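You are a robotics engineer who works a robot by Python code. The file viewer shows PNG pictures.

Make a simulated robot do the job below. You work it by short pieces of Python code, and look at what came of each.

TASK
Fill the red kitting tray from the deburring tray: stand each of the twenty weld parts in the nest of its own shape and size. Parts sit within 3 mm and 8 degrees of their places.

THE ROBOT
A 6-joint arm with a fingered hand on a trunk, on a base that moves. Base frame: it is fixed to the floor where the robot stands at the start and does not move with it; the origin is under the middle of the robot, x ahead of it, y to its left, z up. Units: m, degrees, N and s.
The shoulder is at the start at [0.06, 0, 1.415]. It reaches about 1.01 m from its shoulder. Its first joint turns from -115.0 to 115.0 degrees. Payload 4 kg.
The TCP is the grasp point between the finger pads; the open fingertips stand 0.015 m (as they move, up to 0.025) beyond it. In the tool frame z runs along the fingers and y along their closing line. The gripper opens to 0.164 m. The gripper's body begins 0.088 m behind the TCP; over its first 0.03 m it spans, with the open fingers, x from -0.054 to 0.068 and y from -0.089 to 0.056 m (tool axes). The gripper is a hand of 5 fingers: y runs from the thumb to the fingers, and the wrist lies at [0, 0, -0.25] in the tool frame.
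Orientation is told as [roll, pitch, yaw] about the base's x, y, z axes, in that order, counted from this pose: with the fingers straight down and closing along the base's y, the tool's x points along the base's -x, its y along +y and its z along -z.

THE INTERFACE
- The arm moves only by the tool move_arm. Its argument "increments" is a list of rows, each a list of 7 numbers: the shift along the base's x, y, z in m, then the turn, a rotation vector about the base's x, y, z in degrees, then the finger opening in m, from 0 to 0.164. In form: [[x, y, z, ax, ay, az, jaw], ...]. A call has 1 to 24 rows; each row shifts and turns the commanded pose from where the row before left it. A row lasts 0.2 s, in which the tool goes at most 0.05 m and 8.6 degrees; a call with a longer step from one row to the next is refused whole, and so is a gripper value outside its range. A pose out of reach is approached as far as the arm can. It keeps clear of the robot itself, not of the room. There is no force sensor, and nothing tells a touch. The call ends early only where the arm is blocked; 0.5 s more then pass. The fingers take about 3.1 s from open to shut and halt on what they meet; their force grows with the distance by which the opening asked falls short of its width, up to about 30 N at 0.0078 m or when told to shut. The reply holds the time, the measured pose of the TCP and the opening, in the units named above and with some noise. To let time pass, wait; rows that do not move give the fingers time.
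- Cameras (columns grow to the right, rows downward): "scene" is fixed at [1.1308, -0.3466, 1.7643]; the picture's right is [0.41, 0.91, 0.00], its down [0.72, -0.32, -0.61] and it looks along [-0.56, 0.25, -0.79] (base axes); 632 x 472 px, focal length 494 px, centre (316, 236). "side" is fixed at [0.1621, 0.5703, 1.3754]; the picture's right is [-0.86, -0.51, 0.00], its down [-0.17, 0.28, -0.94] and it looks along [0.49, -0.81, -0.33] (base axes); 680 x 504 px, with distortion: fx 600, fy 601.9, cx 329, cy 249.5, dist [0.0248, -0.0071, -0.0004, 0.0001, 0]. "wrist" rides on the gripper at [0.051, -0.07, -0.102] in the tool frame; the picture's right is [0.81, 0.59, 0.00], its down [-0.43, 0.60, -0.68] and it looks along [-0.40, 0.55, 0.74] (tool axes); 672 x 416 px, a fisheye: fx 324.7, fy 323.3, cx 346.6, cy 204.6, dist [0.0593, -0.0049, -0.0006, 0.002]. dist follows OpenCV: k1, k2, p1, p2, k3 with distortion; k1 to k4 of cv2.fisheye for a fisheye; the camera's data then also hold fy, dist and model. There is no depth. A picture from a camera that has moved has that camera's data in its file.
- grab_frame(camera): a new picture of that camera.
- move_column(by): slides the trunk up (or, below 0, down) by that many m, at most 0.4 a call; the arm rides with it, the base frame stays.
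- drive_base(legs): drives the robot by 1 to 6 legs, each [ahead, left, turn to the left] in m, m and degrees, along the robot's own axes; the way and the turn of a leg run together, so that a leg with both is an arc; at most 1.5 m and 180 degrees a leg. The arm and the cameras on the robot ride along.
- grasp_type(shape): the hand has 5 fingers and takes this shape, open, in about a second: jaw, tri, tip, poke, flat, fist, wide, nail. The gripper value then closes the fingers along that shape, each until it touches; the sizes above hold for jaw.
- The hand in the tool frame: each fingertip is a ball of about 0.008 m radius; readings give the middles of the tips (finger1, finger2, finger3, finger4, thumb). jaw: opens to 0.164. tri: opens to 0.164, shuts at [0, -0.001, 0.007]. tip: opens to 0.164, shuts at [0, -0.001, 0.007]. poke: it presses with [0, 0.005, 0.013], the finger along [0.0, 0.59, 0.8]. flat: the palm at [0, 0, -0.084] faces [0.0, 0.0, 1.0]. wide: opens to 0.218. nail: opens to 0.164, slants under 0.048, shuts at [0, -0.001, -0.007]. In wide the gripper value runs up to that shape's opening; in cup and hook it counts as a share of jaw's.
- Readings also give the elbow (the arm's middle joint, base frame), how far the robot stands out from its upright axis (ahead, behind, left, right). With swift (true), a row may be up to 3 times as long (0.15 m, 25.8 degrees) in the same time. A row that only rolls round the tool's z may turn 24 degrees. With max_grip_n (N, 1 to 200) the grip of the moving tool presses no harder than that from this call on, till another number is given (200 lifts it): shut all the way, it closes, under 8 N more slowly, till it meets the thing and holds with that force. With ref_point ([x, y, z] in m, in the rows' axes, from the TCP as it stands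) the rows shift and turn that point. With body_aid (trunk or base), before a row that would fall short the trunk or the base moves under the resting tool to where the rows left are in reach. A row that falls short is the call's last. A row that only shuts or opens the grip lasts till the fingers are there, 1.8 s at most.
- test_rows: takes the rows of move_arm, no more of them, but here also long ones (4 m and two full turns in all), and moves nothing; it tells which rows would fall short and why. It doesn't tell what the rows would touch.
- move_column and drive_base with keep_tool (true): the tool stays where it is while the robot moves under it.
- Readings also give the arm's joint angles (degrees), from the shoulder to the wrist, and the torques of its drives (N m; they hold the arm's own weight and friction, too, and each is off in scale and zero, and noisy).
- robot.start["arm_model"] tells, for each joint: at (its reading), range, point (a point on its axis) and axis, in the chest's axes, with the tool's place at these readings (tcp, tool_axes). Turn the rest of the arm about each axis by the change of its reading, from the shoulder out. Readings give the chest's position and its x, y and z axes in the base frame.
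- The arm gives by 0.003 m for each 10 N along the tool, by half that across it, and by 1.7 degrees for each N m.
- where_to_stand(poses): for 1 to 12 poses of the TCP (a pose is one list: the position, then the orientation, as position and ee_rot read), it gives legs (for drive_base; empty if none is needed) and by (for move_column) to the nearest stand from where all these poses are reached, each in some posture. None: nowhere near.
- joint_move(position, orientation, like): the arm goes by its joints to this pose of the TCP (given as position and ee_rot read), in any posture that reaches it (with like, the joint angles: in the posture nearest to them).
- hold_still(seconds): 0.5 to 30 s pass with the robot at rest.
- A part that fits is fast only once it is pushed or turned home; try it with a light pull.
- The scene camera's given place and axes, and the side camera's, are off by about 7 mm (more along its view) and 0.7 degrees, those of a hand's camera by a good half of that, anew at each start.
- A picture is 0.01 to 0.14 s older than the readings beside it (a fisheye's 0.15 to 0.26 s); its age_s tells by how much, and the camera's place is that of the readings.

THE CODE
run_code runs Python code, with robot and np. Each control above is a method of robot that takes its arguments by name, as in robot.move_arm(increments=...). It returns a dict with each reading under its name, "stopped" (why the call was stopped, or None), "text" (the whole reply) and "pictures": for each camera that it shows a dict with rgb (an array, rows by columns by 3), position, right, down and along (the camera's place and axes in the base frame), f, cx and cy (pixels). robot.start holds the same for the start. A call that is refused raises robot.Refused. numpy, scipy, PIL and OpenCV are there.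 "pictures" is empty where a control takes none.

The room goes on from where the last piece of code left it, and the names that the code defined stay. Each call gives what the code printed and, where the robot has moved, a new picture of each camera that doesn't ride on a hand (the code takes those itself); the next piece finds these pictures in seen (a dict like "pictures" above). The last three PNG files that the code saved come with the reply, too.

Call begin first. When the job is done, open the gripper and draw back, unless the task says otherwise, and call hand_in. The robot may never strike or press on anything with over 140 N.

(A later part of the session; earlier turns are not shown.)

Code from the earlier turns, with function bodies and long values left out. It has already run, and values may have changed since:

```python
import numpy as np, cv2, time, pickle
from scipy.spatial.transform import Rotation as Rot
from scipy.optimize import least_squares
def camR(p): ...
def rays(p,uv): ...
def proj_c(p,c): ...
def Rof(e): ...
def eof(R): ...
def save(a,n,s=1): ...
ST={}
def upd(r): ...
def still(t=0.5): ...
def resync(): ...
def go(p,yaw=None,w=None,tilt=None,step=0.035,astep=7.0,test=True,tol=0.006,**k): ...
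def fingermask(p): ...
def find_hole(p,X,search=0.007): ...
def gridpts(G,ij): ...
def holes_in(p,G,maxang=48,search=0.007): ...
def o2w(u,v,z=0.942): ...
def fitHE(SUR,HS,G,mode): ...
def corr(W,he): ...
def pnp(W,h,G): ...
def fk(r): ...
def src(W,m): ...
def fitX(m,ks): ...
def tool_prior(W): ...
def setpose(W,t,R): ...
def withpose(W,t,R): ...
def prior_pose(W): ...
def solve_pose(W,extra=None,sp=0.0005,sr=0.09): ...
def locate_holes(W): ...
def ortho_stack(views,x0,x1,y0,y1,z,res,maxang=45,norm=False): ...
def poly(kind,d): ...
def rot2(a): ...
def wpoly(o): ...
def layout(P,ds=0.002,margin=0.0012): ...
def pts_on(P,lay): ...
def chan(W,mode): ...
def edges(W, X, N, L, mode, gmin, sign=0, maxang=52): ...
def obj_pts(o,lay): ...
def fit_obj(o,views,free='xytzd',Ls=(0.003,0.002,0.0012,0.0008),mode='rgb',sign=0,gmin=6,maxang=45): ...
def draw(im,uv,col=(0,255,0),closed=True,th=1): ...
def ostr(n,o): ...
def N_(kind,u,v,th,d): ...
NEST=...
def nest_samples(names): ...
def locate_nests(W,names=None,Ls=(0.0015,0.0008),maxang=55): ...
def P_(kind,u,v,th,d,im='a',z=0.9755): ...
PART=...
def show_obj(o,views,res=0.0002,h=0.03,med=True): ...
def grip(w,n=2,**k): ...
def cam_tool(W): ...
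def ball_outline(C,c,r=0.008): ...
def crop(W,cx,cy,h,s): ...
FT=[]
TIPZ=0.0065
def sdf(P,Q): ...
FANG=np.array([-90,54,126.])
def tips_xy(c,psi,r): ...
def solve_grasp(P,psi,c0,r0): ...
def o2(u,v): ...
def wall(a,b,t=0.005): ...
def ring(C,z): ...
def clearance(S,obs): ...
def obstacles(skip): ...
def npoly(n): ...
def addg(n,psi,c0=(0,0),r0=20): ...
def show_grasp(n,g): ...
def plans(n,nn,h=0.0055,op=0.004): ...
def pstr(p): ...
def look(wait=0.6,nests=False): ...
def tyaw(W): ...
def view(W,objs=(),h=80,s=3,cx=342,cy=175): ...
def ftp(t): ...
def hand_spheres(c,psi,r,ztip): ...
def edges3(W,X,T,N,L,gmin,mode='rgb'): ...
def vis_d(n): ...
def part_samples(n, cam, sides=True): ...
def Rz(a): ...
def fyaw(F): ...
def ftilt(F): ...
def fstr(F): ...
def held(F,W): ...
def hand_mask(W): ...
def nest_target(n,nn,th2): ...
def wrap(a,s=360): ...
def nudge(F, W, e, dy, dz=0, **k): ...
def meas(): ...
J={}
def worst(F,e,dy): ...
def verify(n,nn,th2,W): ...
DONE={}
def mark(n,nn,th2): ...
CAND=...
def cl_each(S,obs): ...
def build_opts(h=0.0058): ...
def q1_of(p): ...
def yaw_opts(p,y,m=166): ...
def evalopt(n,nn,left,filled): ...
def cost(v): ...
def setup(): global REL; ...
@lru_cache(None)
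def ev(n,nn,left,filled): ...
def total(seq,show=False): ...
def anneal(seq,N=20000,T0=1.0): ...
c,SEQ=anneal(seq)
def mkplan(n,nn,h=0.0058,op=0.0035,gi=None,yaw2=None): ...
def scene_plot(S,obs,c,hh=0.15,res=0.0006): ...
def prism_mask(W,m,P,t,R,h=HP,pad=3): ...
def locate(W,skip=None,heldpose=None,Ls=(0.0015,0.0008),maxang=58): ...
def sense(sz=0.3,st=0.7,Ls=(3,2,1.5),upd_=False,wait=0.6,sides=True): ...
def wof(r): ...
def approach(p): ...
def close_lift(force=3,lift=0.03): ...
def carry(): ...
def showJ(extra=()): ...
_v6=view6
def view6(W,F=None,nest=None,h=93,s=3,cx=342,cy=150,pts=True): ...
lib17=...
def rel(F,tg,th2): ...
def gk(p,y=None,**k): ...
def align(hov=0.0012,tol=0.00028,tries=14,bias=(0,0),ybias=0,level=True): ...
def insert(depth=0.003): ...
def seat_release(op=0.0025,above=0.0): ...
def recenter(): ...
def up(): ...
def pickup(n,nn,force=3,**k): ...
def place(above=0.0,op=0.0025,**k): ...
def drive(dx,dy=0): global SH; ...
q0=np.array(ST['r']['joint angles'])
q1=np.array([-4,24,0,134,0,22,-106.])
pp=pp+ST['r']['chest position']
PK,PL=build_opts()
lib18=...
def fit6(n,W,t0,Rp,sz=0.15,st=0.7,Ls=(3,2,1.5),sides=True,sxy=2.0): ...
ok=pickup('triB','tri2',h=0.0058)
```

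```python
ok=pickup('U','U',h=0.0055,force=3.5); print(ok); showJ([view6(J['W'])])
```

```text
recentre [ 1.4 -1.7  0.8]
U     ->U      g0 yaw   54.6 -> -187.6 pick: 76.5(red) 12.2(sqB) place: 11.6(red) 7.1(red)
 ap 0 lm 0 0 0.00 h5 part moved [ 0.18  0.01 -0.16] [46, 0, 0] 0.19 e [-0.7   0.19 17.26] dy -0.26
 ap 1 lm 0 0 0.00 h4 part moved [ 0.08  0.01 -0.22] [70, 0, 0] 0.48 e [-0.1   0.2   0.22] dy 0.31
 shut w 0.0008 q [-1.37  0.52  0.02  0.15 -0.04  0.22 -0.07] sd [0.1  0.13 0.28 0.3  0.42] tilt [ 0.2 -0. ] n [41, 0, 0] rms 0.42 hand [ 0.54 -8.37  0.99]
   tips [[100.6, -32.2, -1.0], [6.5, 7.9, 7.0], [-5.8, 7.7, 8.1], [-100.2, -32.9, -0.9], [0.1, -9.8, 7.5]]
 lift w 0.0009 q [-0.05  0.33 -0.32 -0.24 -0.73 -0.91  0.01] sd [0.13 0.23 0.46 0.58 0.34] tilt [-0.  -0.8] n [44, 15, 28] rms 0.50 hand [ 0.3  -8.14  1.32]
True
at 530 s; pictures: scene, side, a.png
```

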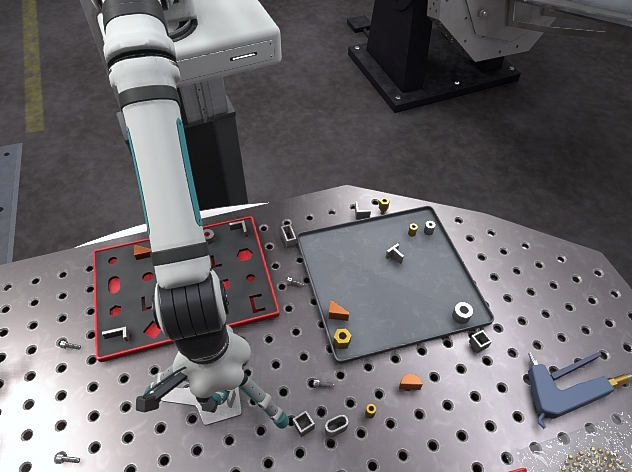

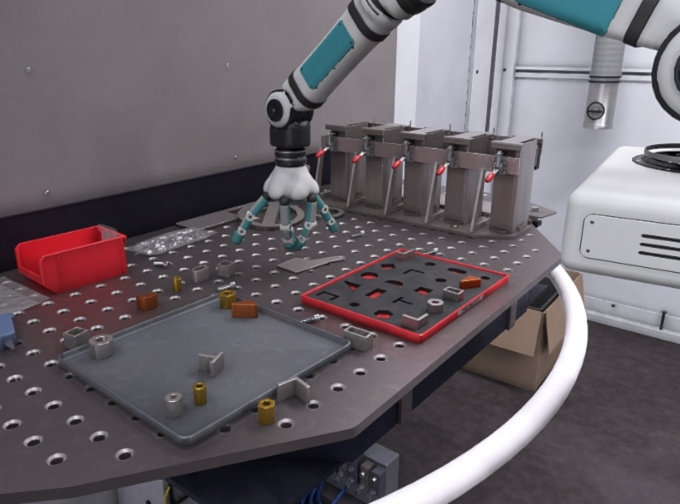

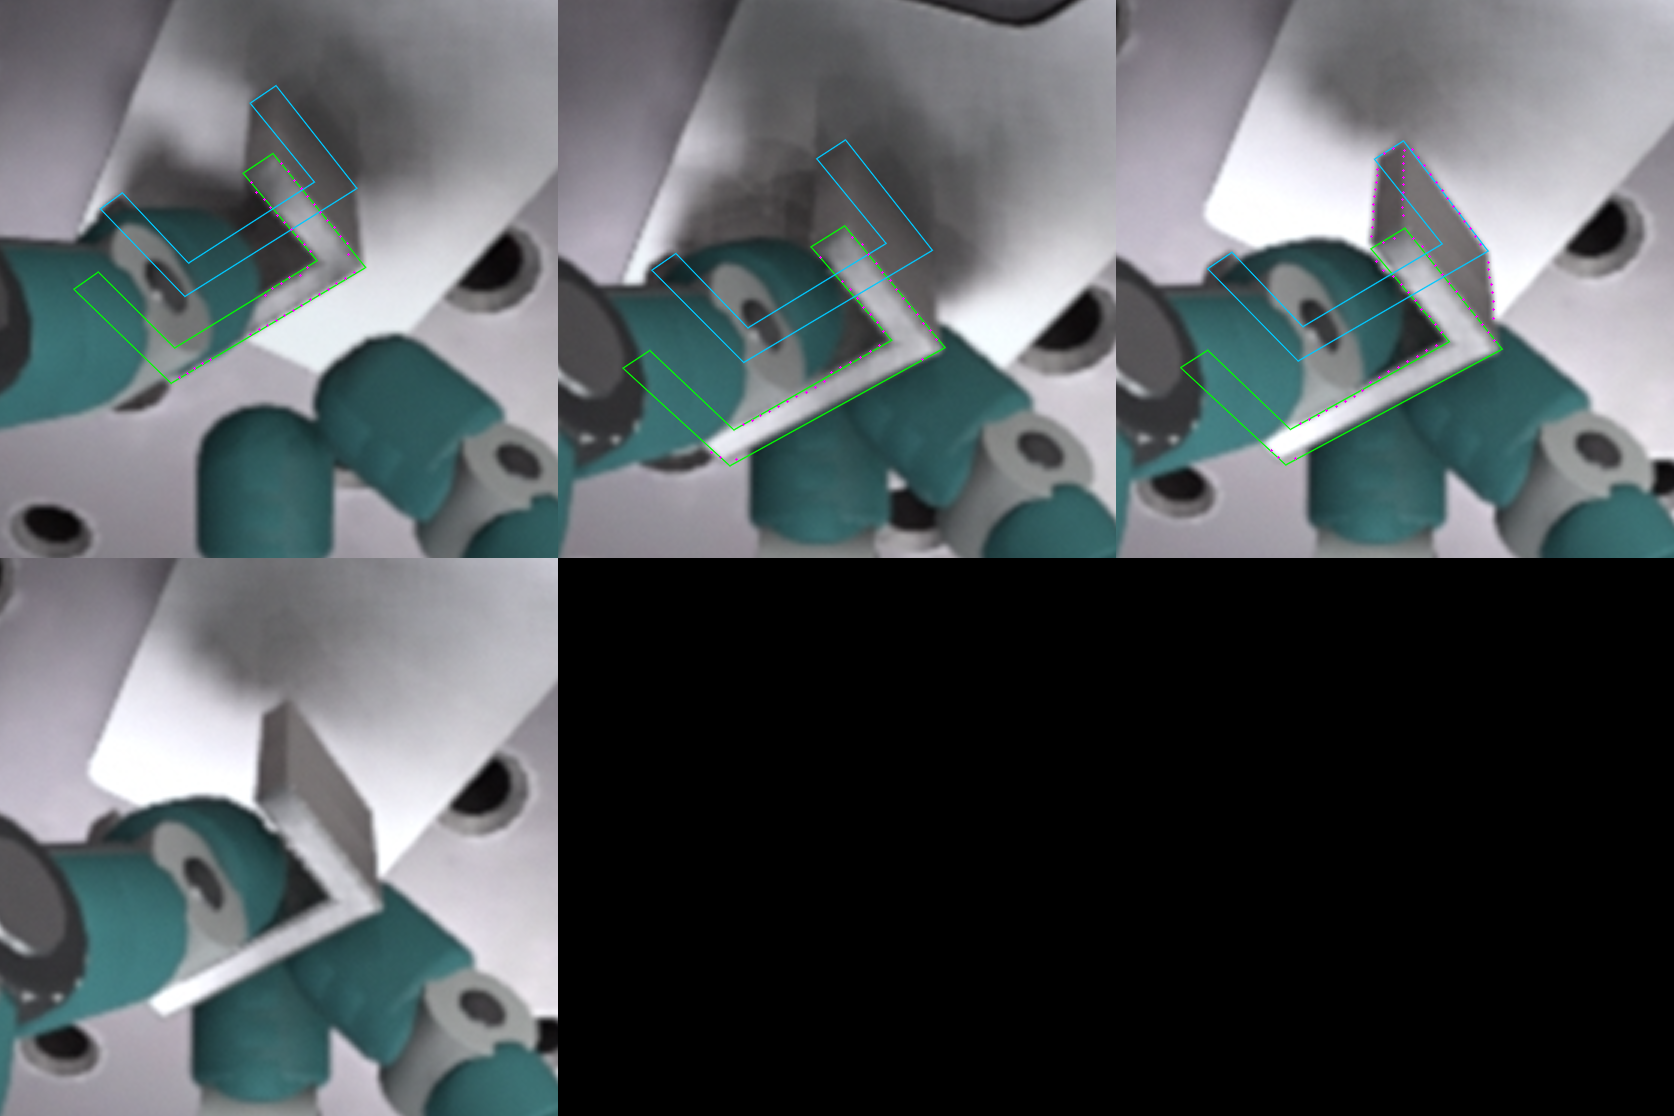

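```python
J['ims']=[]; print(place()); showJ()
```

```text
al 0 lm 65 16 0.25 h4 e [-0.06  2.05  5.41] dy -1.00 worst 2.32 tilt [0.5 0.2] [48, 16, 29] 0.30 [ 0.37 -8.98  1.24]
 al 1 lm 41 10 0.25 h4 e [ 0.87 -0.33  0.66] dy -0.21 worst 0.94 tilt [0.5 0.5] [49, 15, 27] 0.44 [ 0.42 -8.98  1.2 ]
 al 2 lm 46 11 0.20 h4 e [-0.05 -0.33  1.47] dy -1.33 worst 0.73 tilt [0.5 0.1] [49, 12, 28] 0.40 [ 0.44 -9.2   1.27]
 al 3 lm 57 13 0.21 h4 e [-0.02 -0.22  2.3 ] dy 0.27 worst 0.30 tilt [0.4 0.3] [49, 16, 28] 0.43 [ 0.43 -9.13  1.29]
 al 4 lm 55 13 0.27 h4 e [-1.44 -0.85  0.96] dy -0.29 worst 1.37 tilt [0.5 1.4] [48, 15, 29] 0.54 [ 0.48 -8.93  1.27]
 al 5 lm 45 12 0.22 h4 e [-0.35 -0.03  0.71] dy -0.64 worst 0.45 tilt [0.7 1.5] [49, 15, 28] 0.45 [ 0.45 -8.94  1.26]
 al 6 lm 47 12 0.15 h4 e [ 0.39 -0.24  1.34] dy 0.55 worst 0.51 tilt [0.6 1.6] [46, 15, 29] 0.39 [ 0.4  -8.81  1.28]
 al 7 lm 48 12 0.16 h4 e [0.25 0.67 1.35] dy 2.25 worst 1.35 tilt [0.4 1.4] [51, 16, 28] 0.45 [ 0.7  -9.19  1.26]
 al 8 lm 47 12 0.21 h4 e [0.4  0.11 1.92] dy -2.15 worst 0.78 tilt [0.3 0.5] [47, 13, 27] 0.40 [ 0.53 -9.1   1.34]
 al 9 lm 54 13 0.30 h4 e [-0.23 -0.36  1.81] dy -0.28 worst 0.47 tilt [0.  0.4] [42, 15, 27] 0.51 [ 0.59 -9.26  1.28]
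 al 10 lm 57 13 0.23 h4 e [-0.31  0.18  0.93] dy 0.48 worst 0.41 tilt [0.7 0.3] [47, 15, 28] 0.56 [ 0.6  -9.03  1.3 ]
 al 11 lm 56 13 0.28 h4 e [-1.17 -0.15  0.92] dy 0.05 worst 1.15 tilt [0.5 0.2] [47, 15, 28] 0.52 [ 0.61 -9.12  1.27]
 al 12 lm 57 12 0.30 h4 e [-0.83 -0.04  0.71] dy -0.37 worst 0.89 tilt [0.7 0.2] [43, 16, 27] 0.57 [ 0.56 -9.05  1.29]
 al 13 lm 49 12 0.19 h4 e [ 0.43 -0.41  0.46] dy 0.23 worst 0.52 tilt [0.5 0.6] [47, 10, 28] 0.58 [ 0.59 -9.16  1.31]
NOT ALIGNED
False
at 563 s; pictures: scene, side, a.png
```

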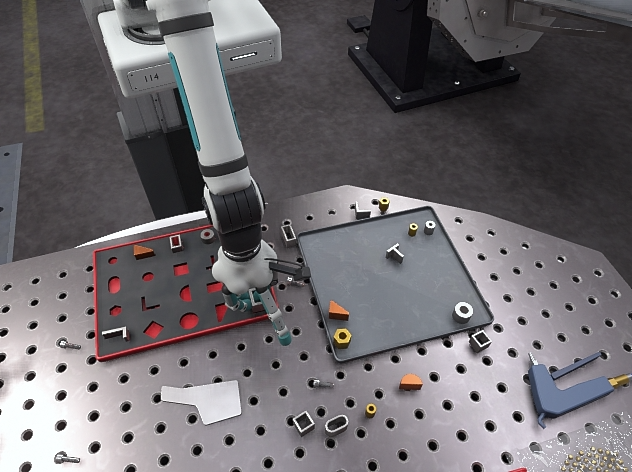

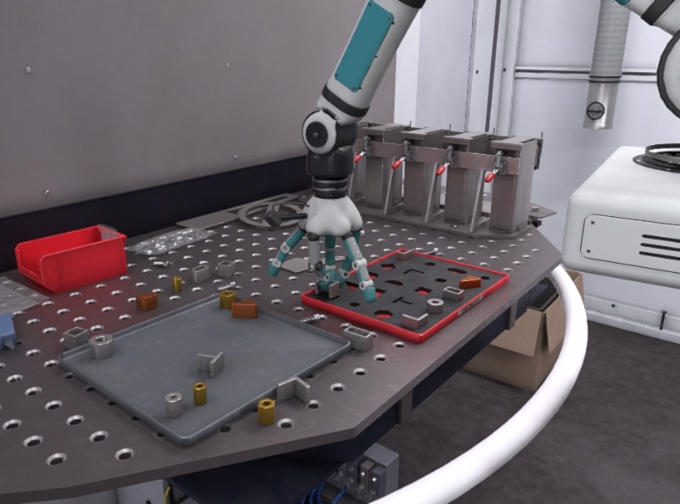

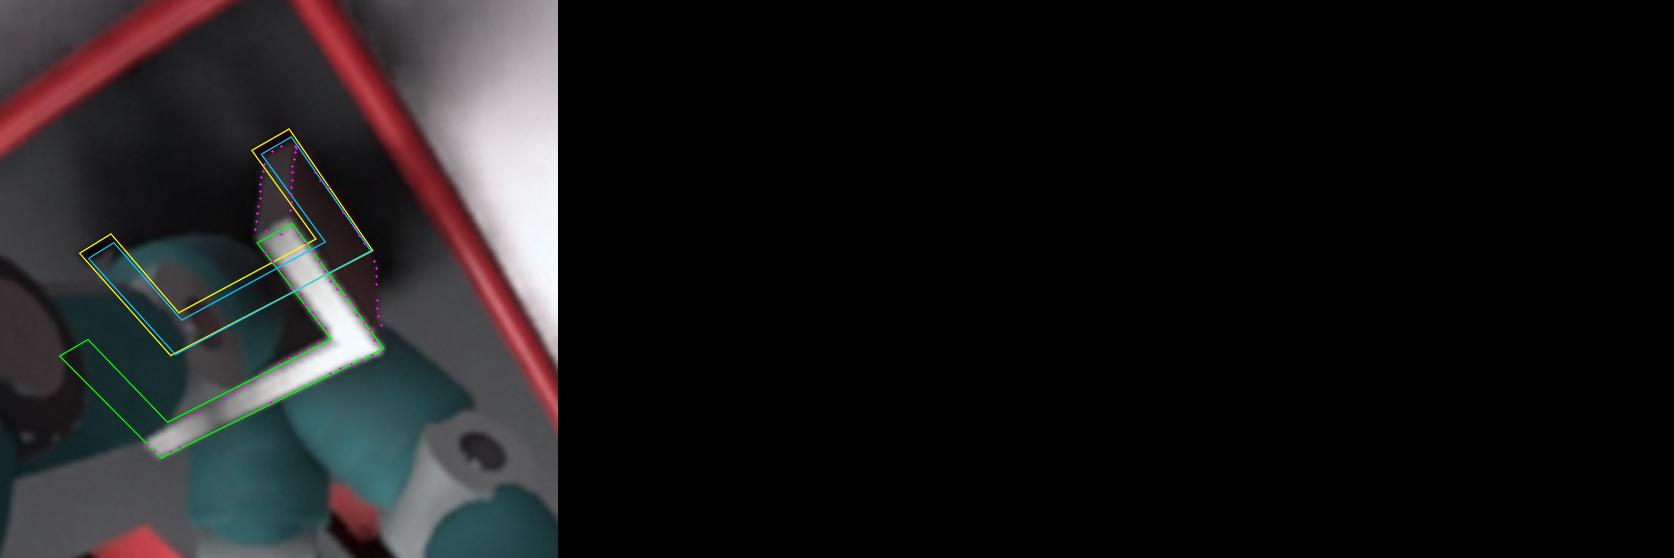

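```python
gk(ST['cp']+[0,0,0.004])
W=look(); locate(W,'U',held(J['F'],W)); t,R=held(J['Fl'],W)
def multi(n,W,t,R,piv,angs=(-8,-4,0,4,8),ax=(1,0,0)):
    out=[]
    for a in angs:
        dR=Rot.from_rotvec(np.radians(a)*(W['TR']@ax)).as_matrix(); c=W['TP']+W['TR']@piv
        F=fit6(n,W,c+dR@(t-c),dR@R,sz=0.7,st=3,Ls=(3,3,2,1.5)); print(a,fstr(F)); out.append(F)
    return out
Fs=multi('U',W,t,R,np.array([0,0,TIPZ]))
def enh(W,g=0.6):
    V=dict(W); V['rgb']=(255*(W['rgb']/255.)**g).astype(np.uint8); return V
Fb=min(Fs,key=lambda F:F['rms'])
save(np.hstack([_v6(enh(W),Fb,None,70,6,342,150),_v6(enh(W),None,None,70,6,342,150)]),'a.png'); print(ST['r']['fingertips'],ST['w'])
```

```text
-8 q [-0.3  -0.55  0.57  4.49 -0.25  0.18 -0.01] sd [0.21 0.28 0.69 0.34 0.33] tilt [-3.1  0.9] n [43, 15, 29] rms 0.26 hand [ 0.33 -9.21  2.07]
-4 q [-0.1  -0.06  0.29  0.97 -0.08  0.11 -0.02] sd [0.2  0.27 0.65 0.33 0.31] tilt [-2.6  0.8] n [44, 14, 29] rms 0.23 hand [ 0.49 -9.43  1.68]
0 q [ 0.06  0.44 -0.05 -2.73  0.16  0.07 -0.02] sd [0.2  0.27 0.61 0.33 0.31] tilt [-2.3  0.7] n [44, 14, 29] rms 0.26 hand [ 0.62 -9.6   1.37]
4 q [ 0.21  0.96 -0.41 -6.51  0.44  0.04 -0.03] sd [0.2  0.27 0.62 0.34 0.31] tilt [-2.1  0.7] n [43, 14, 29] rms 0.27 hand [ 0.72 -9.75  1.09]
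8 q [ 0.44  1.35 -0.45 -7.22  0.54 -0.38 -0.05] sd [0.23 0.31 1.28 0.36 0.39] tilt [1.2 0.4] n [45, 14, 28] rms 0.46 hand [ 0.92 -9.73  0.54]
[[0.0994, -0.032, -0.0014], [0.0067, 0.0075, 0.0073], [-0.0058, 0.0065, 0.0074], [-0.0997, -0.0318, -0.0002], [0.0, -0.0098, 0.0068]] 0.0013
at 564 s; pictures: scene, side, a.png
```

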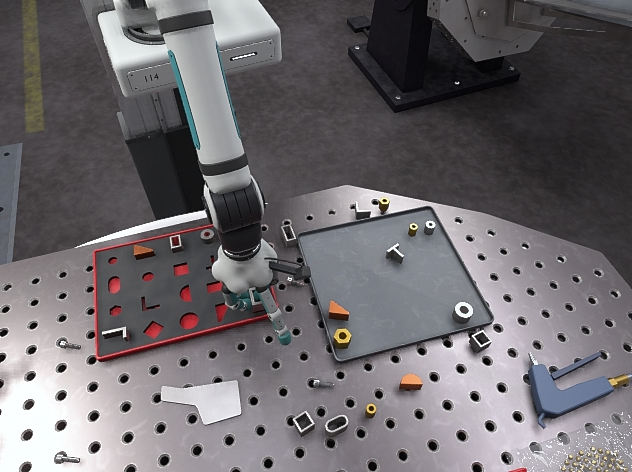

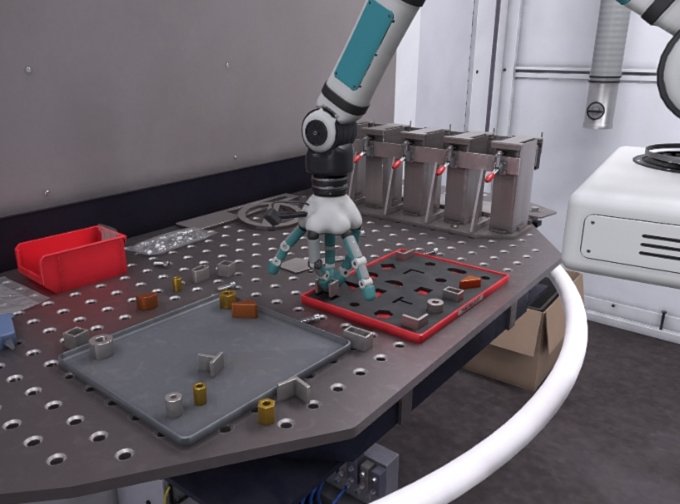

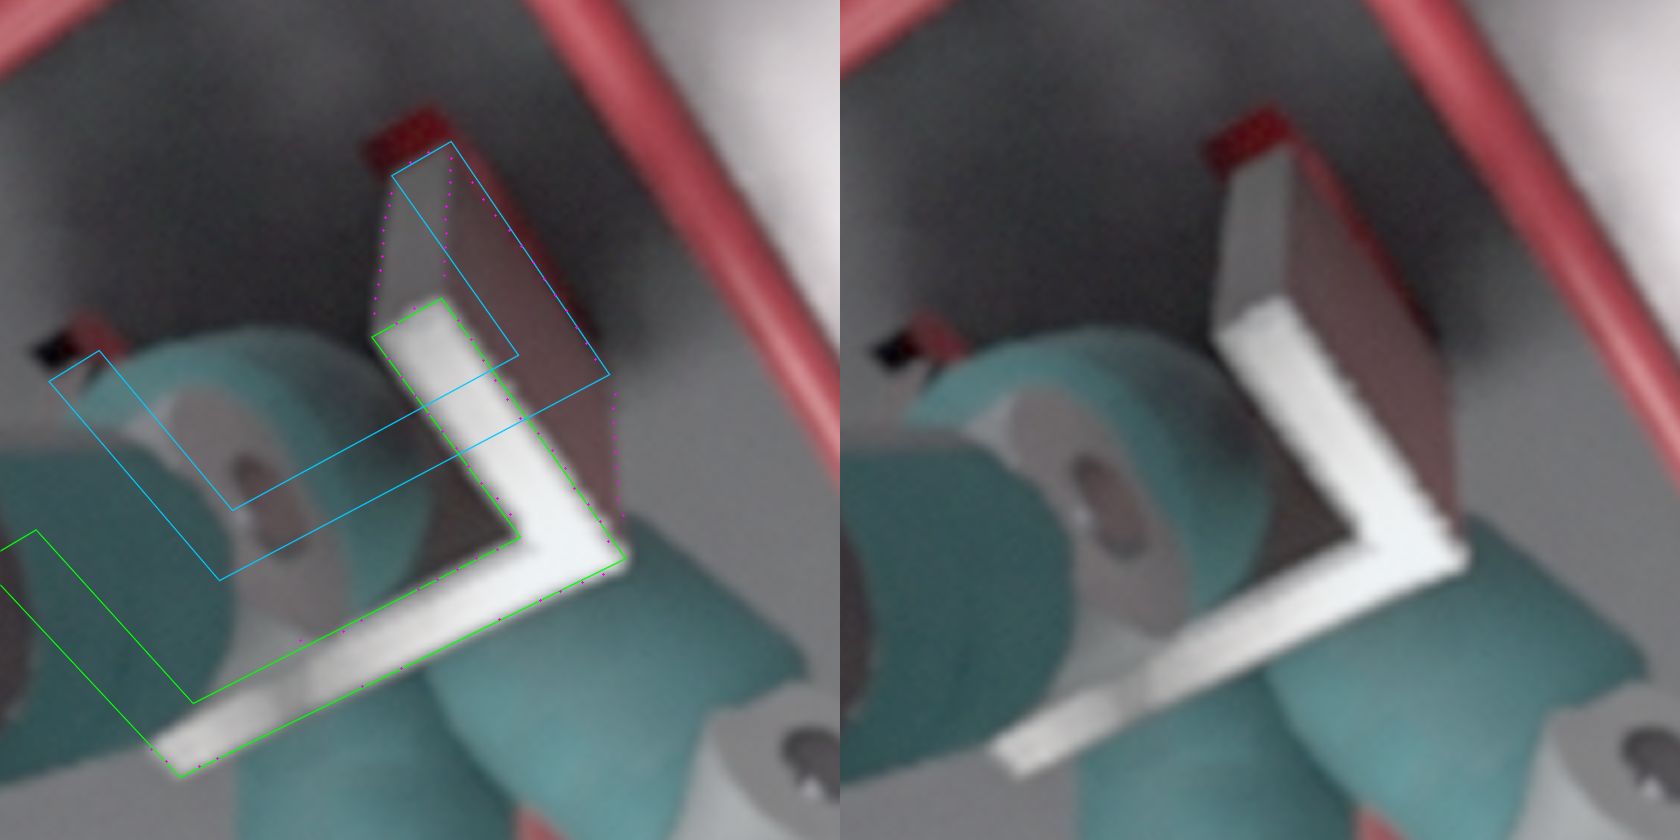

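```python
lib19=r'''
def align(hov=0.0012,tol=0.0003,tries=16,bias=(0,0),ybias=0,level=True,st=0.7,track=False):
    offs=[]
    for it in range(tries):
        W,F,e,dy=sense(st=st,upd_=track); e=e-np.r_[bias,0]; dy-=ybias; wr=worst(F,e,dy); offs.append(W['TP']-ST['cp']); tl=ftilt(F)
        print(' al',it,'lm %d %d %.2f h%d'%(*J['q'],len(W['holes'])),'e',np.round(e*1e3,2),'dy %.2f worst %.2f'%(dy,wr*1e3),'tilt',np.round(tl,1),F['cnt'],'%.2f'%F['rms'],np.round(F['ti']*1e3,2))
        if wr<min(tol+0.000018*max(0,it-2),0.00048) and 0.0001<e[2]<hov+0.0011: return True
        nt=ST['ce'][:2].copy()
        if level and np.linalg.norm(tl)>2.0:
            nt=nt-tl; nt*=min(1,3.0/np.linalg.norm(nt))
        y=ST['ce'][2]-dy*(1 if it<2 else 0.6); dR=Rof([*nt,y])@Rof(ST['ce']).T
        F2=dict(F,t=W['TP']+dR@(F['t']-W['TP']),R=dR@F['R']); e2,_=rel(F2,J['tg'],J['th2']); e2=e2-np.r_[bias,0]
        m=np.mean(offs[1:][-6:] if len(offs)>2 else offs,0); d=np.r_[-e2[:2],hov-e2[2]]; tgt=W['TP']+d-m
        assert np.linalg.norm(d[:2])<0.008 and abs(dy)<15,'large correction'
        if np.linalg.norm(tgt-ST['cp'])<0.0008 or e[2]<0.0004: gk(ST['cp']+[0,0,0.0015])
        if tgt[2]<ST['cp'][2]-0.002: go([tgt[0],tgt[1],ST['cp'][2]],y,tilt=tuple(nt),test=False)
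        go(tgt,y,tilt=tuple(nt),test=False)
    return False
def place(above=0.0,op=0.0025,move=True,**k):
    if move: carry()
    if not align(**k): print('NOT ALIGNED'); J['ims'].append(view6(J['W'],J['Fl'],NEST[J['nn']])); gk(ST['cp']+[0,0,0.003]); return False
    if not insert(): print('BLOCKED'); gk(ST['cp']+[0,0,0.005]); return False
    return seat_release(above=above,op=op)
'''
open('lib19.py','w').write(lib19); exec(lib19)
J['F']=Fs[1]; J['ims']=[]
print(place(move=False,st=1.5,track=True)); showJ()
```

```text
al 0 lm 59 15 0.20 h5 e [ 0.83 -1.13  3.82] dy -1.14 worst 1.34 tilt [-3.5  1.7] [38, 16, 29] 0.27 [ 0.61 -9.7   1.55]
 al 1 lm 32 10 0.15 h4 e [-0.34 -0.91  1.2 ] dy 0.29 worst 1.03 tilt [-6.8  3. ] [40, 16, 28] 0.26 [ 0.64 -9.8   1.47]
 al 2 lm 34 11 0.19 h4 e [-0.24  0.03  1.64] dy 1.93 worst 0.58 tilt [-6.6  2.4] [42, 15, 29] 0.27 [ 0.6  -9.91  1.41]
 al 3 lm 32 10 0.15 h4 e [-0.03  1.03  1.71] dy 0.55 worst 1.18 tilt [-6.   2.4] [43, 15, 29] 0.23 [ 0.61 -9.93  1.39]
 al 4 lm 31 9 0.17 h4 e [0.28 0.19 1.58] dy 1.66 worst 0.70 tilt [-6.6  2.1] [43, 15, 29] 0.22 [  0.47 -10.04   1.4 ]
 al 5 lm 36 9 0.20 h4 e [-0.18  0.4   1.38] dy 0.77 worst 0.60 tilt [-6.7  2.2] [43, 15, 28] 0.21 [  0.47 -10.06   1.39]
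 al 6 lm 35 8 0.20 h4 e [-0.23  0.5   1.16] dy -1.34 worst 0.85 tilt [-6.9  2.4] [42, 15, 29] 0.25 [  0.5  -10.13   1.38]
 al 7 lm 32 8 0.17 h4 e [ 0.02 -0.    1.51] dy -0.94 worst 0.28 tilt [-6.9  2.4] [39, 14, 29] 0.21 [  0.5  -10.18   1.39]
 ins e [ 0.51  0.54 -3.28] dy -0.79 tilt [-7.8  1.5] shift in hand [ 0.09 -0.29  0.06] px [-0.3 -0.7] [37, 0, 0] 0.15
BLOCKED
False
at 579 s; pictures: scene, side, a.png
```

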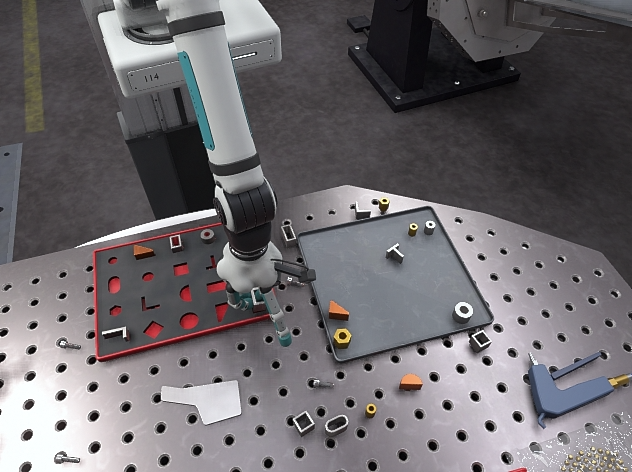

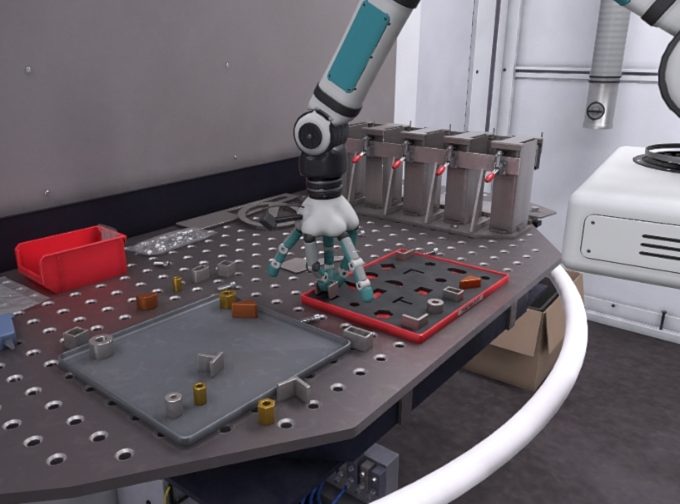

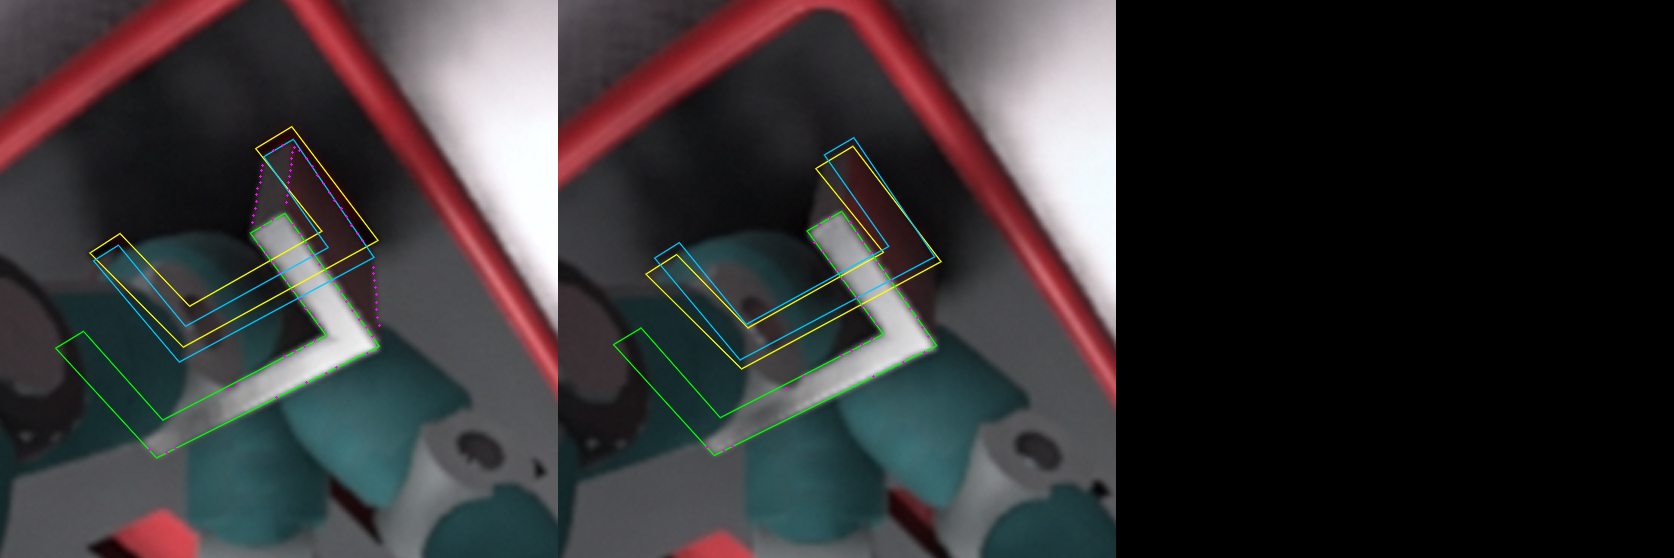

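```python
lib19=lib19.replace("nt=nt-tl; nt*=min(1,3.0/np.linalg.norm(nt))","nt=nt-rot2(-ST['ce'][2])@tl; nt*=min(1,3.5/np.linalg.norm(nt))")
open('lib19.py','w').write(lib19); exec(lib19)
gk(ST['cp']+[0,0,0.002]); J['ims']=[]
print(place(move=False,st=1.5,track=True)); showJ()
```

```text
al 0 lm 38 11 0.22 h4 e [-0.09  0.18  3.64] dy -0.94 worst 0.44 tilt [-7.4  2. ] [37, 12, 29] 0.24 [  0.62 -10.43   1.51]
 al 1 lm 70 16 0.22 h4 e [0.1  0.09 1.62] dy 1.34 worst 0.49 tilt [-1.  1.] [40, 15, 29] 0.22 [  0.68 -10.18   1.5 ]
 al 2 lm 70 14 0.25 h4 e [ 0.15 -0.13  1.16] dy -0.18 worst 0.20 tilt [-0.9  1.2] [39, 15, 28] 0.24 [  0.66 -10.15   1.52]
 ins e [ 0.27 -0.38 -3.84] dy -0.13 tilt [-1.4  1.1] shift in hand [-0.01  0.01  0.08] px [ 0.  -0.1] [40, 0, 0] 0.30
 seated top z 0.9792 shift [ 0.02  0.13 -0.03] tilt [-0.4  0.7] w 0.0
 check U in U: off [ 0.65  0.01 -0.78] dyaw 0.3 tilt [ 0.8 -1. ] [43, 0, 0] 0.29
 rests at [0.82 0.2  0.31] 0.51
True
at 590 s; pictures: scene, side, a.png
```

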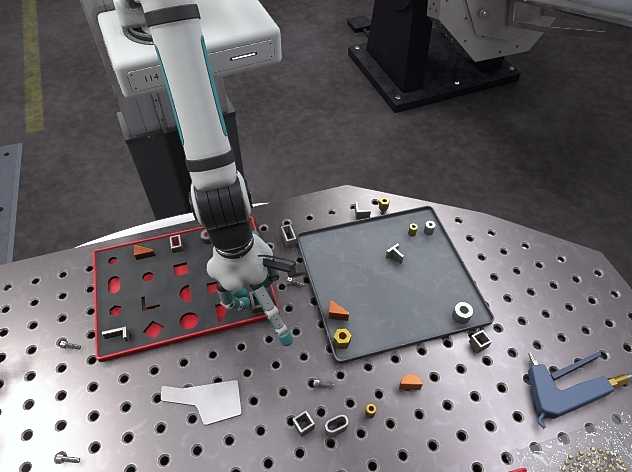

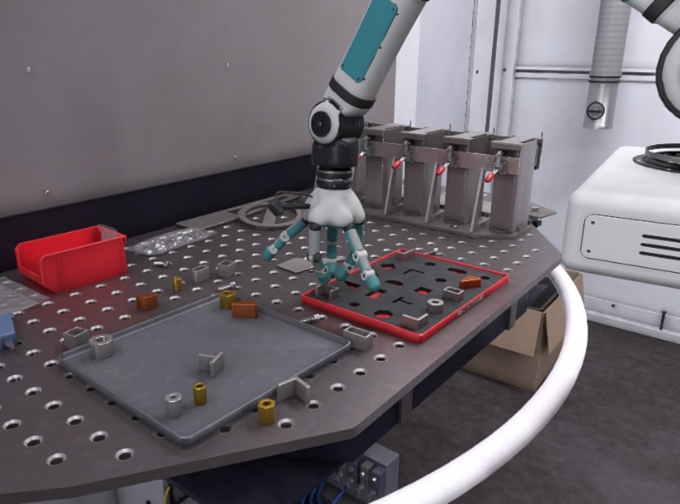

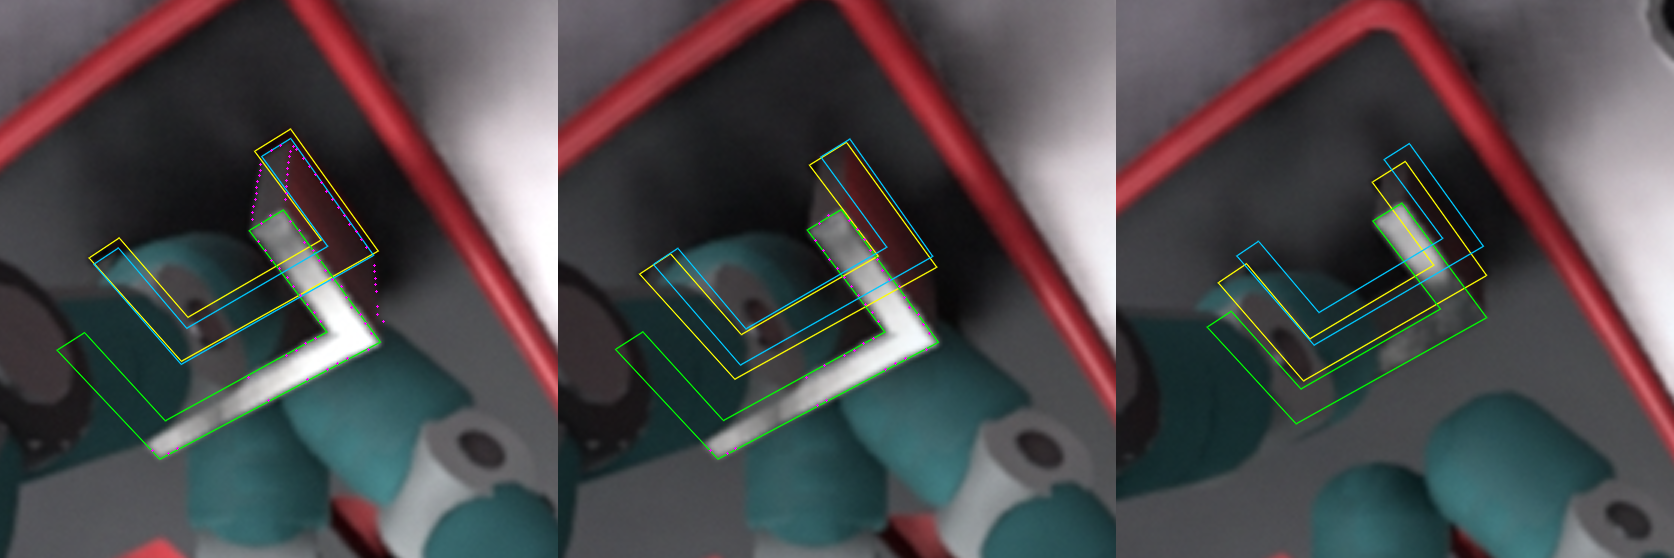

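```python
up()
C=cam_tool(FT[0])
for uv,x in (((283,134),0.008),((197,130),0.010)):
    d=rays(C,uv)[0]; print((C['position']+d*(x-C['position'][0])/d[0])*1e3)
im=seen['side']['rgb']; save(im[170:320,250:410],'a.png',6)
```

```text
recentre [-0.6  2.5  1.5]
[  8.     -36.1843 -13.1661]
[ 10.     -57.9116 -42.9135]
at 591 s; pictures: scene, side, a.png
```

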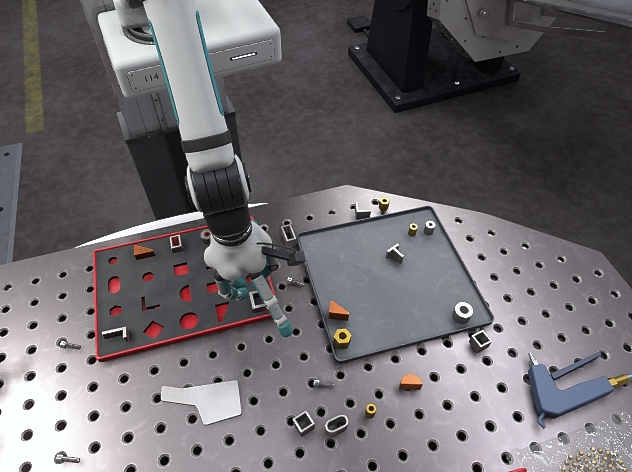

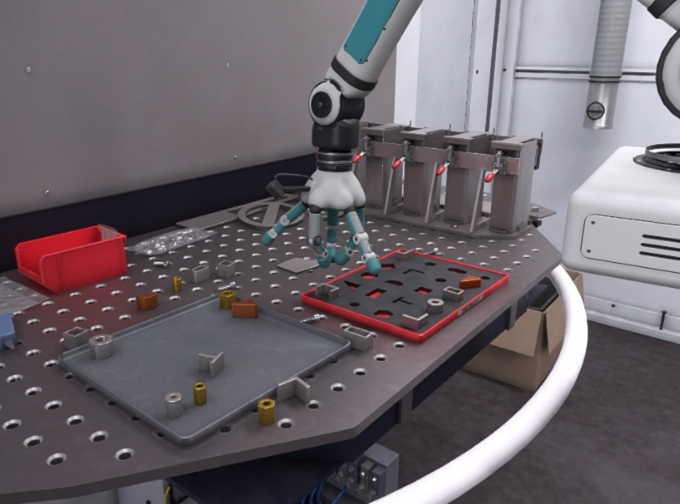

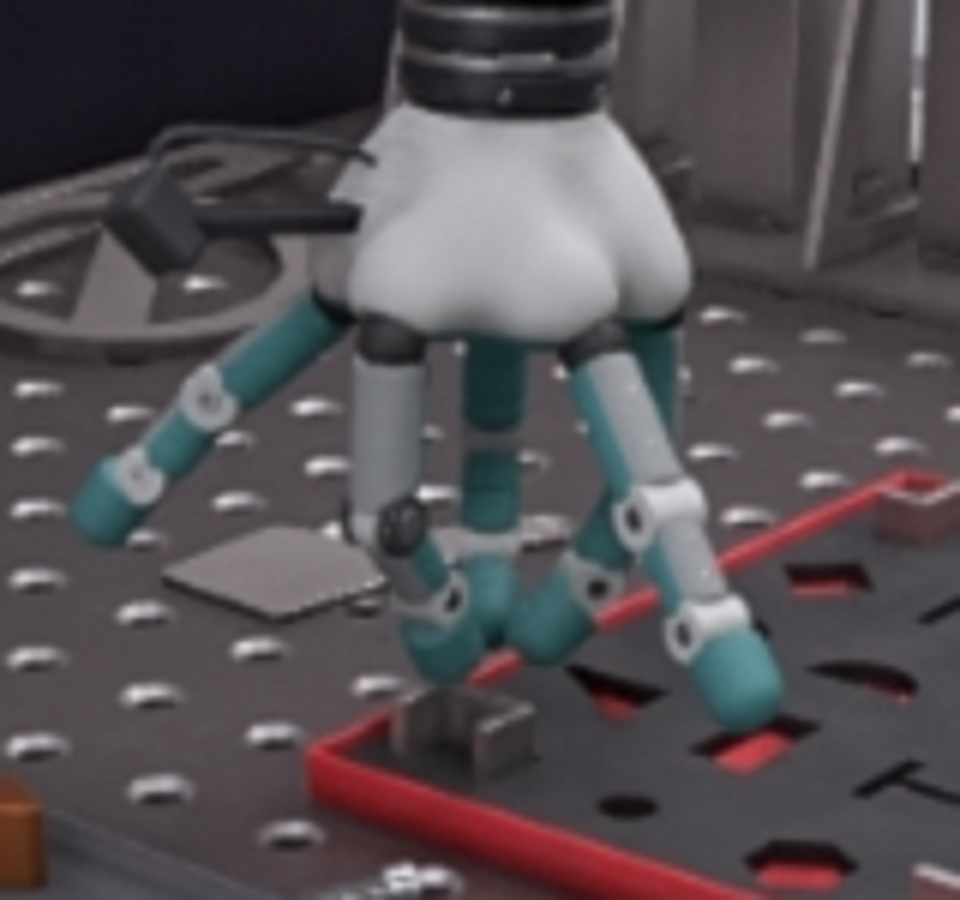

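```python
lib20=r'''
def hand_spheres(c,psi,r,ztip):
    a=np.radians(psi+FANG); D=np.c_[np.cos(a),np.sin(a)]; S=[]; sl=np.radians(np.interp(r,[0.014,0.028],[46,62]))
    for d in D:
        for k,s in enumerate([0,0.008,0.018,0.032]): S.append(np.r_[c+d*(r+s*np.cos(sl)),ztip+s*np.sin(sl),0.008 if k==0 else 0.0095,0])
    for sx in (-1,1):
        for rr,dz in [(0.118,0.0145),(0.1135,0.0115),(0.109,0.009),(0.104,0.0065),(0.098,0.02),(0.088,0.04)]:
            v=np.array([sx*0.951,-0.309])*rr; S.append(np.r_[c+rot2(psi)@v,ztip+dz,0.008 if dz<0.02 else 0.009,1])
    return np.array(S)
'''
open('lib20.py','w').write(lib20); exec(lib20)
def replan(N=15000):
    global PK,PL,SEQ
    used={v[0] for v in DONE.values()}
    for n in CAND: CAND[n]=[c for c in CAND[n] if c not in used or n in DONE]
    PK,PL=build_opts(); setup(); seq=[]
    for n in PART:
        if n in DONE: continue
        nn=[c for c in CAND[n] if c not in used][0]; used.add(nn); seq.append((n,nn))
    c,SEQ=anneal(seq,N); total(SEQ,True)
replan()
```

```text
T      ->T      g0 yaw 104 pick 6.0 place 3.0 yaw2 -98
brassB ->c16b   g2 yaw -100 pick 6.0 place 6.0 yaw2 10
sqA    ->sq1    g0 yaw 3 pick 0.3 place 3.6 yaw2 37
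LB     ->L1     g0 yaw -156 pick -3.6 place 4.6 yaw2 -142
brassA ->c16a   g15 yaw 30 pick 6.0 place 6.0 yaw2 -95
hexS   ->hexS   g2 yaw -209 pick 6.0 place 6.0 yaw2 23
triA   ->tri1   g0 yaw -166 pick -2.0 place 3.1 yaw2 -233
oval   ->oval   g1 yaw -89 pick 6.0 place 2.2 yaw2 -8
c20    ->c20    g2 yaw -100 pick 6.0 place 6.0 yaw2 -160
hexB   ->hexB   g4 yaw -78 pick 1.6 place 4.6 yaw2 -8
half   ->half   g0 yaw 64 pick 6.0 place 4.6 yaw2 -188
rectL  ->rectL  g4 yaw -185 pick 0.1 place 2.9 yaw2 -97
c32    ->c32    g13 yaw 10 pick 6.0 place 6.0 yaw2 -185
sqB    ->sq2    g3 yaw -81 pick 6.0 place 4.9 yaw2 -188
at 591 s; pictures: none, as the robot has not moved
```

```python
ok=pickup('T','T',h=0.0058); print(ST['r']['joint angles'])
if ok: print(place(st=1.0))
showJ()
```

```text
recentre [-0.3 -2.3  0.3]
T     ->T      g0 yaw  104.4 ->  -97.6 pick: 32.6(brassB) 8.6(grey) place: 5.6(c26) 5.0(red)
 ap 0 lm 0 53 0.35 h0 part moved [ 0.45 -0.28 -0.05] [68, 0, 0] 0.36 e [ 2.28  0.68 17.04] dy -0.44
 ap 1 lm 0 29 0.29 h0 part moved [ 0.36 -0.4   0.02] [68, 0, 0] 0.27 e [-0.25 -0.35  0.23] dy -0.00
 shut w 0.0326 q [-0.68 -0.05  0.01  0.   -0.01 -0.15 -0.05] sd [0.15 0.07 0.28 0.28 0.32] tilt [ 0. -0.] n [56, 0, 0] rms 0.34 hand [-0.41 -2.09  0.97]
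   tips [[102.3, -32.7, -2.5], [14.0, 19.2, 6.0], [-13.1, 18.9, 5.9], [-106.0, -35.2, -5.4], [-0.2, -24.3, 6.6]]
 lift w 0.0322 q [ 0.31  0.03 -0.31  0.66  0.97 -0.24 -0.07] sd [0.33 0.12 0.28 0.47 0.28] tilt [0.6 1. ] n [56, 21, 19] rms 0.32 hand [-0.36 -2.39  1.28]
[-28.4, 49.8, 0.0, 90.1, 0.2, 40.1, -166.3]
 al 0 lm 97 41 0.22 h0 e [1.26 0.96 4.71] dy 0.24 worst 1.18 tilt [ 0.1 -0.2] [49, 21, 18] 0.20 [-0.72 -1.97  1.26]
 al 1 lm 92 38 0.27 h0 e [ 0.73 -0.11  1.12] dy 0.19 worst 0.78 tilt [-0.1 -0.6] [50, 21, 18] 0.21 [-0.71 -2.15  1.27]
 al 2 lm 93 38 0.21 h0 e [ 0.42 -0.25  1.39] dy -0.34 worst 0.53 tilt [-0.1 -0.5] [50, 21, 19] 0.22 [-0.71 -2.16  1.27]
 al 3 lm 92 38 0.22 h0 e [-0.94 -0.92  1.16] dy 0.14 worst 1.07 tilt [-0.1 -0.3] [50, 22, 18] 0.17 [-0.7  -2.13  1.26]
 al 4 lm 94 39 0.27 h0 e [-0.48  0.43  1.09] dy 0.26 worst 0.59 tilt [1.3 0. ] [50, 21, 11] 0.26 [-0.66 -2.3   1.24]
 al 5 lm 95 39 0.18 h0 e [-0.37  0.28  1.28] dy -0.17 worst 0.45 tilt [1.3 0.1] [50, 21, 16] 0.23 [-0.66 -2.3   1.24]
 al 6 lm 94 38 0.23 h0 e [ 0.35 -0.62  1.56] dy -0.76 worst 0.75 tilt [-0.5 -1.1] [50, 22, 24] 0.24 [-0.56 -2.72  1.33]
 al 7 lm 94 37 0.23 h0 e [0.17 0.66 1.79] dy 0.66 worst 0.84 tilt [-0.6 -1. ] [50, 21, 22] 0.21 [-0.44 -2.28  1.32]
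 al 8 lm 89 40 0.22 h0 e [0.67 0.53 1.34] dy 0.29 worst 0.68 tilt [ 0.8 -0.2] [50, 21, 13] 0.19 [-0.72 -1.98  1.28]
 al 9 lm 91 38 0.22 h0 e [-0.32  0.85  1.67] dy -0.24 worst 0.86 tilt [ 0.7 -0. ] [51, 21, 14] 0.18 [-0.71 -1.98  1.27]
 al 10 lm 93 39 0.23 h0 e [-0.77 -0.44  0.95] dy -0.61 worst 0.86 tilt [-0.2 -0. ] [51, 21, 21] 0.24 [-0.45 -2.29  1.28]
 al 11 lm 90 38 0.20 h0 e [-0.19 -0.55  1.03] dy -0.16 worst 0.61 tilt [ 0.2 -0.1] [51, 21, 18] 0.22 [-0.44 -2.29  1.26]
 al 12 lm 93 38 0.20 h0 e [-0.24 -0.6   0.74] dy -0.14 worst 0.66 tilt [ 0.2 -0.2] [51, 21, 18] 0.24 [-0.44 -2.3   1.28]
 al 13 lm 93 38 0.23 h0 e [0.41 0.12 1.03] dy -0.16 worst 0.43 tilt [ 0.2 -0.1] [51, 21, 19] 0.21 [-0.44 -2.29  1.27]
 ins e [ 0.05  0.57 -2.62] dy 0.23 tilt [ 1.1 -0.7] shift in hand [ 0.12 -0.21 -0.23] px [-0.1 -0.1] [50, 0, 0] 0.17
 seated top z 0.9781 shift [ 0.04 -0.1  -0.11] tilt [ 0.5 -0.9] w 0.0321
 check T in T: off [-0.85  0.19  0.1 ] dyaw -0.1 tilt [0.5 0.2] [64, 0, 0] 0.20
 rests at [-0.83  0.14 -0.14] 0.21
True
at 647 s; pictures: scene, side, a.png
```

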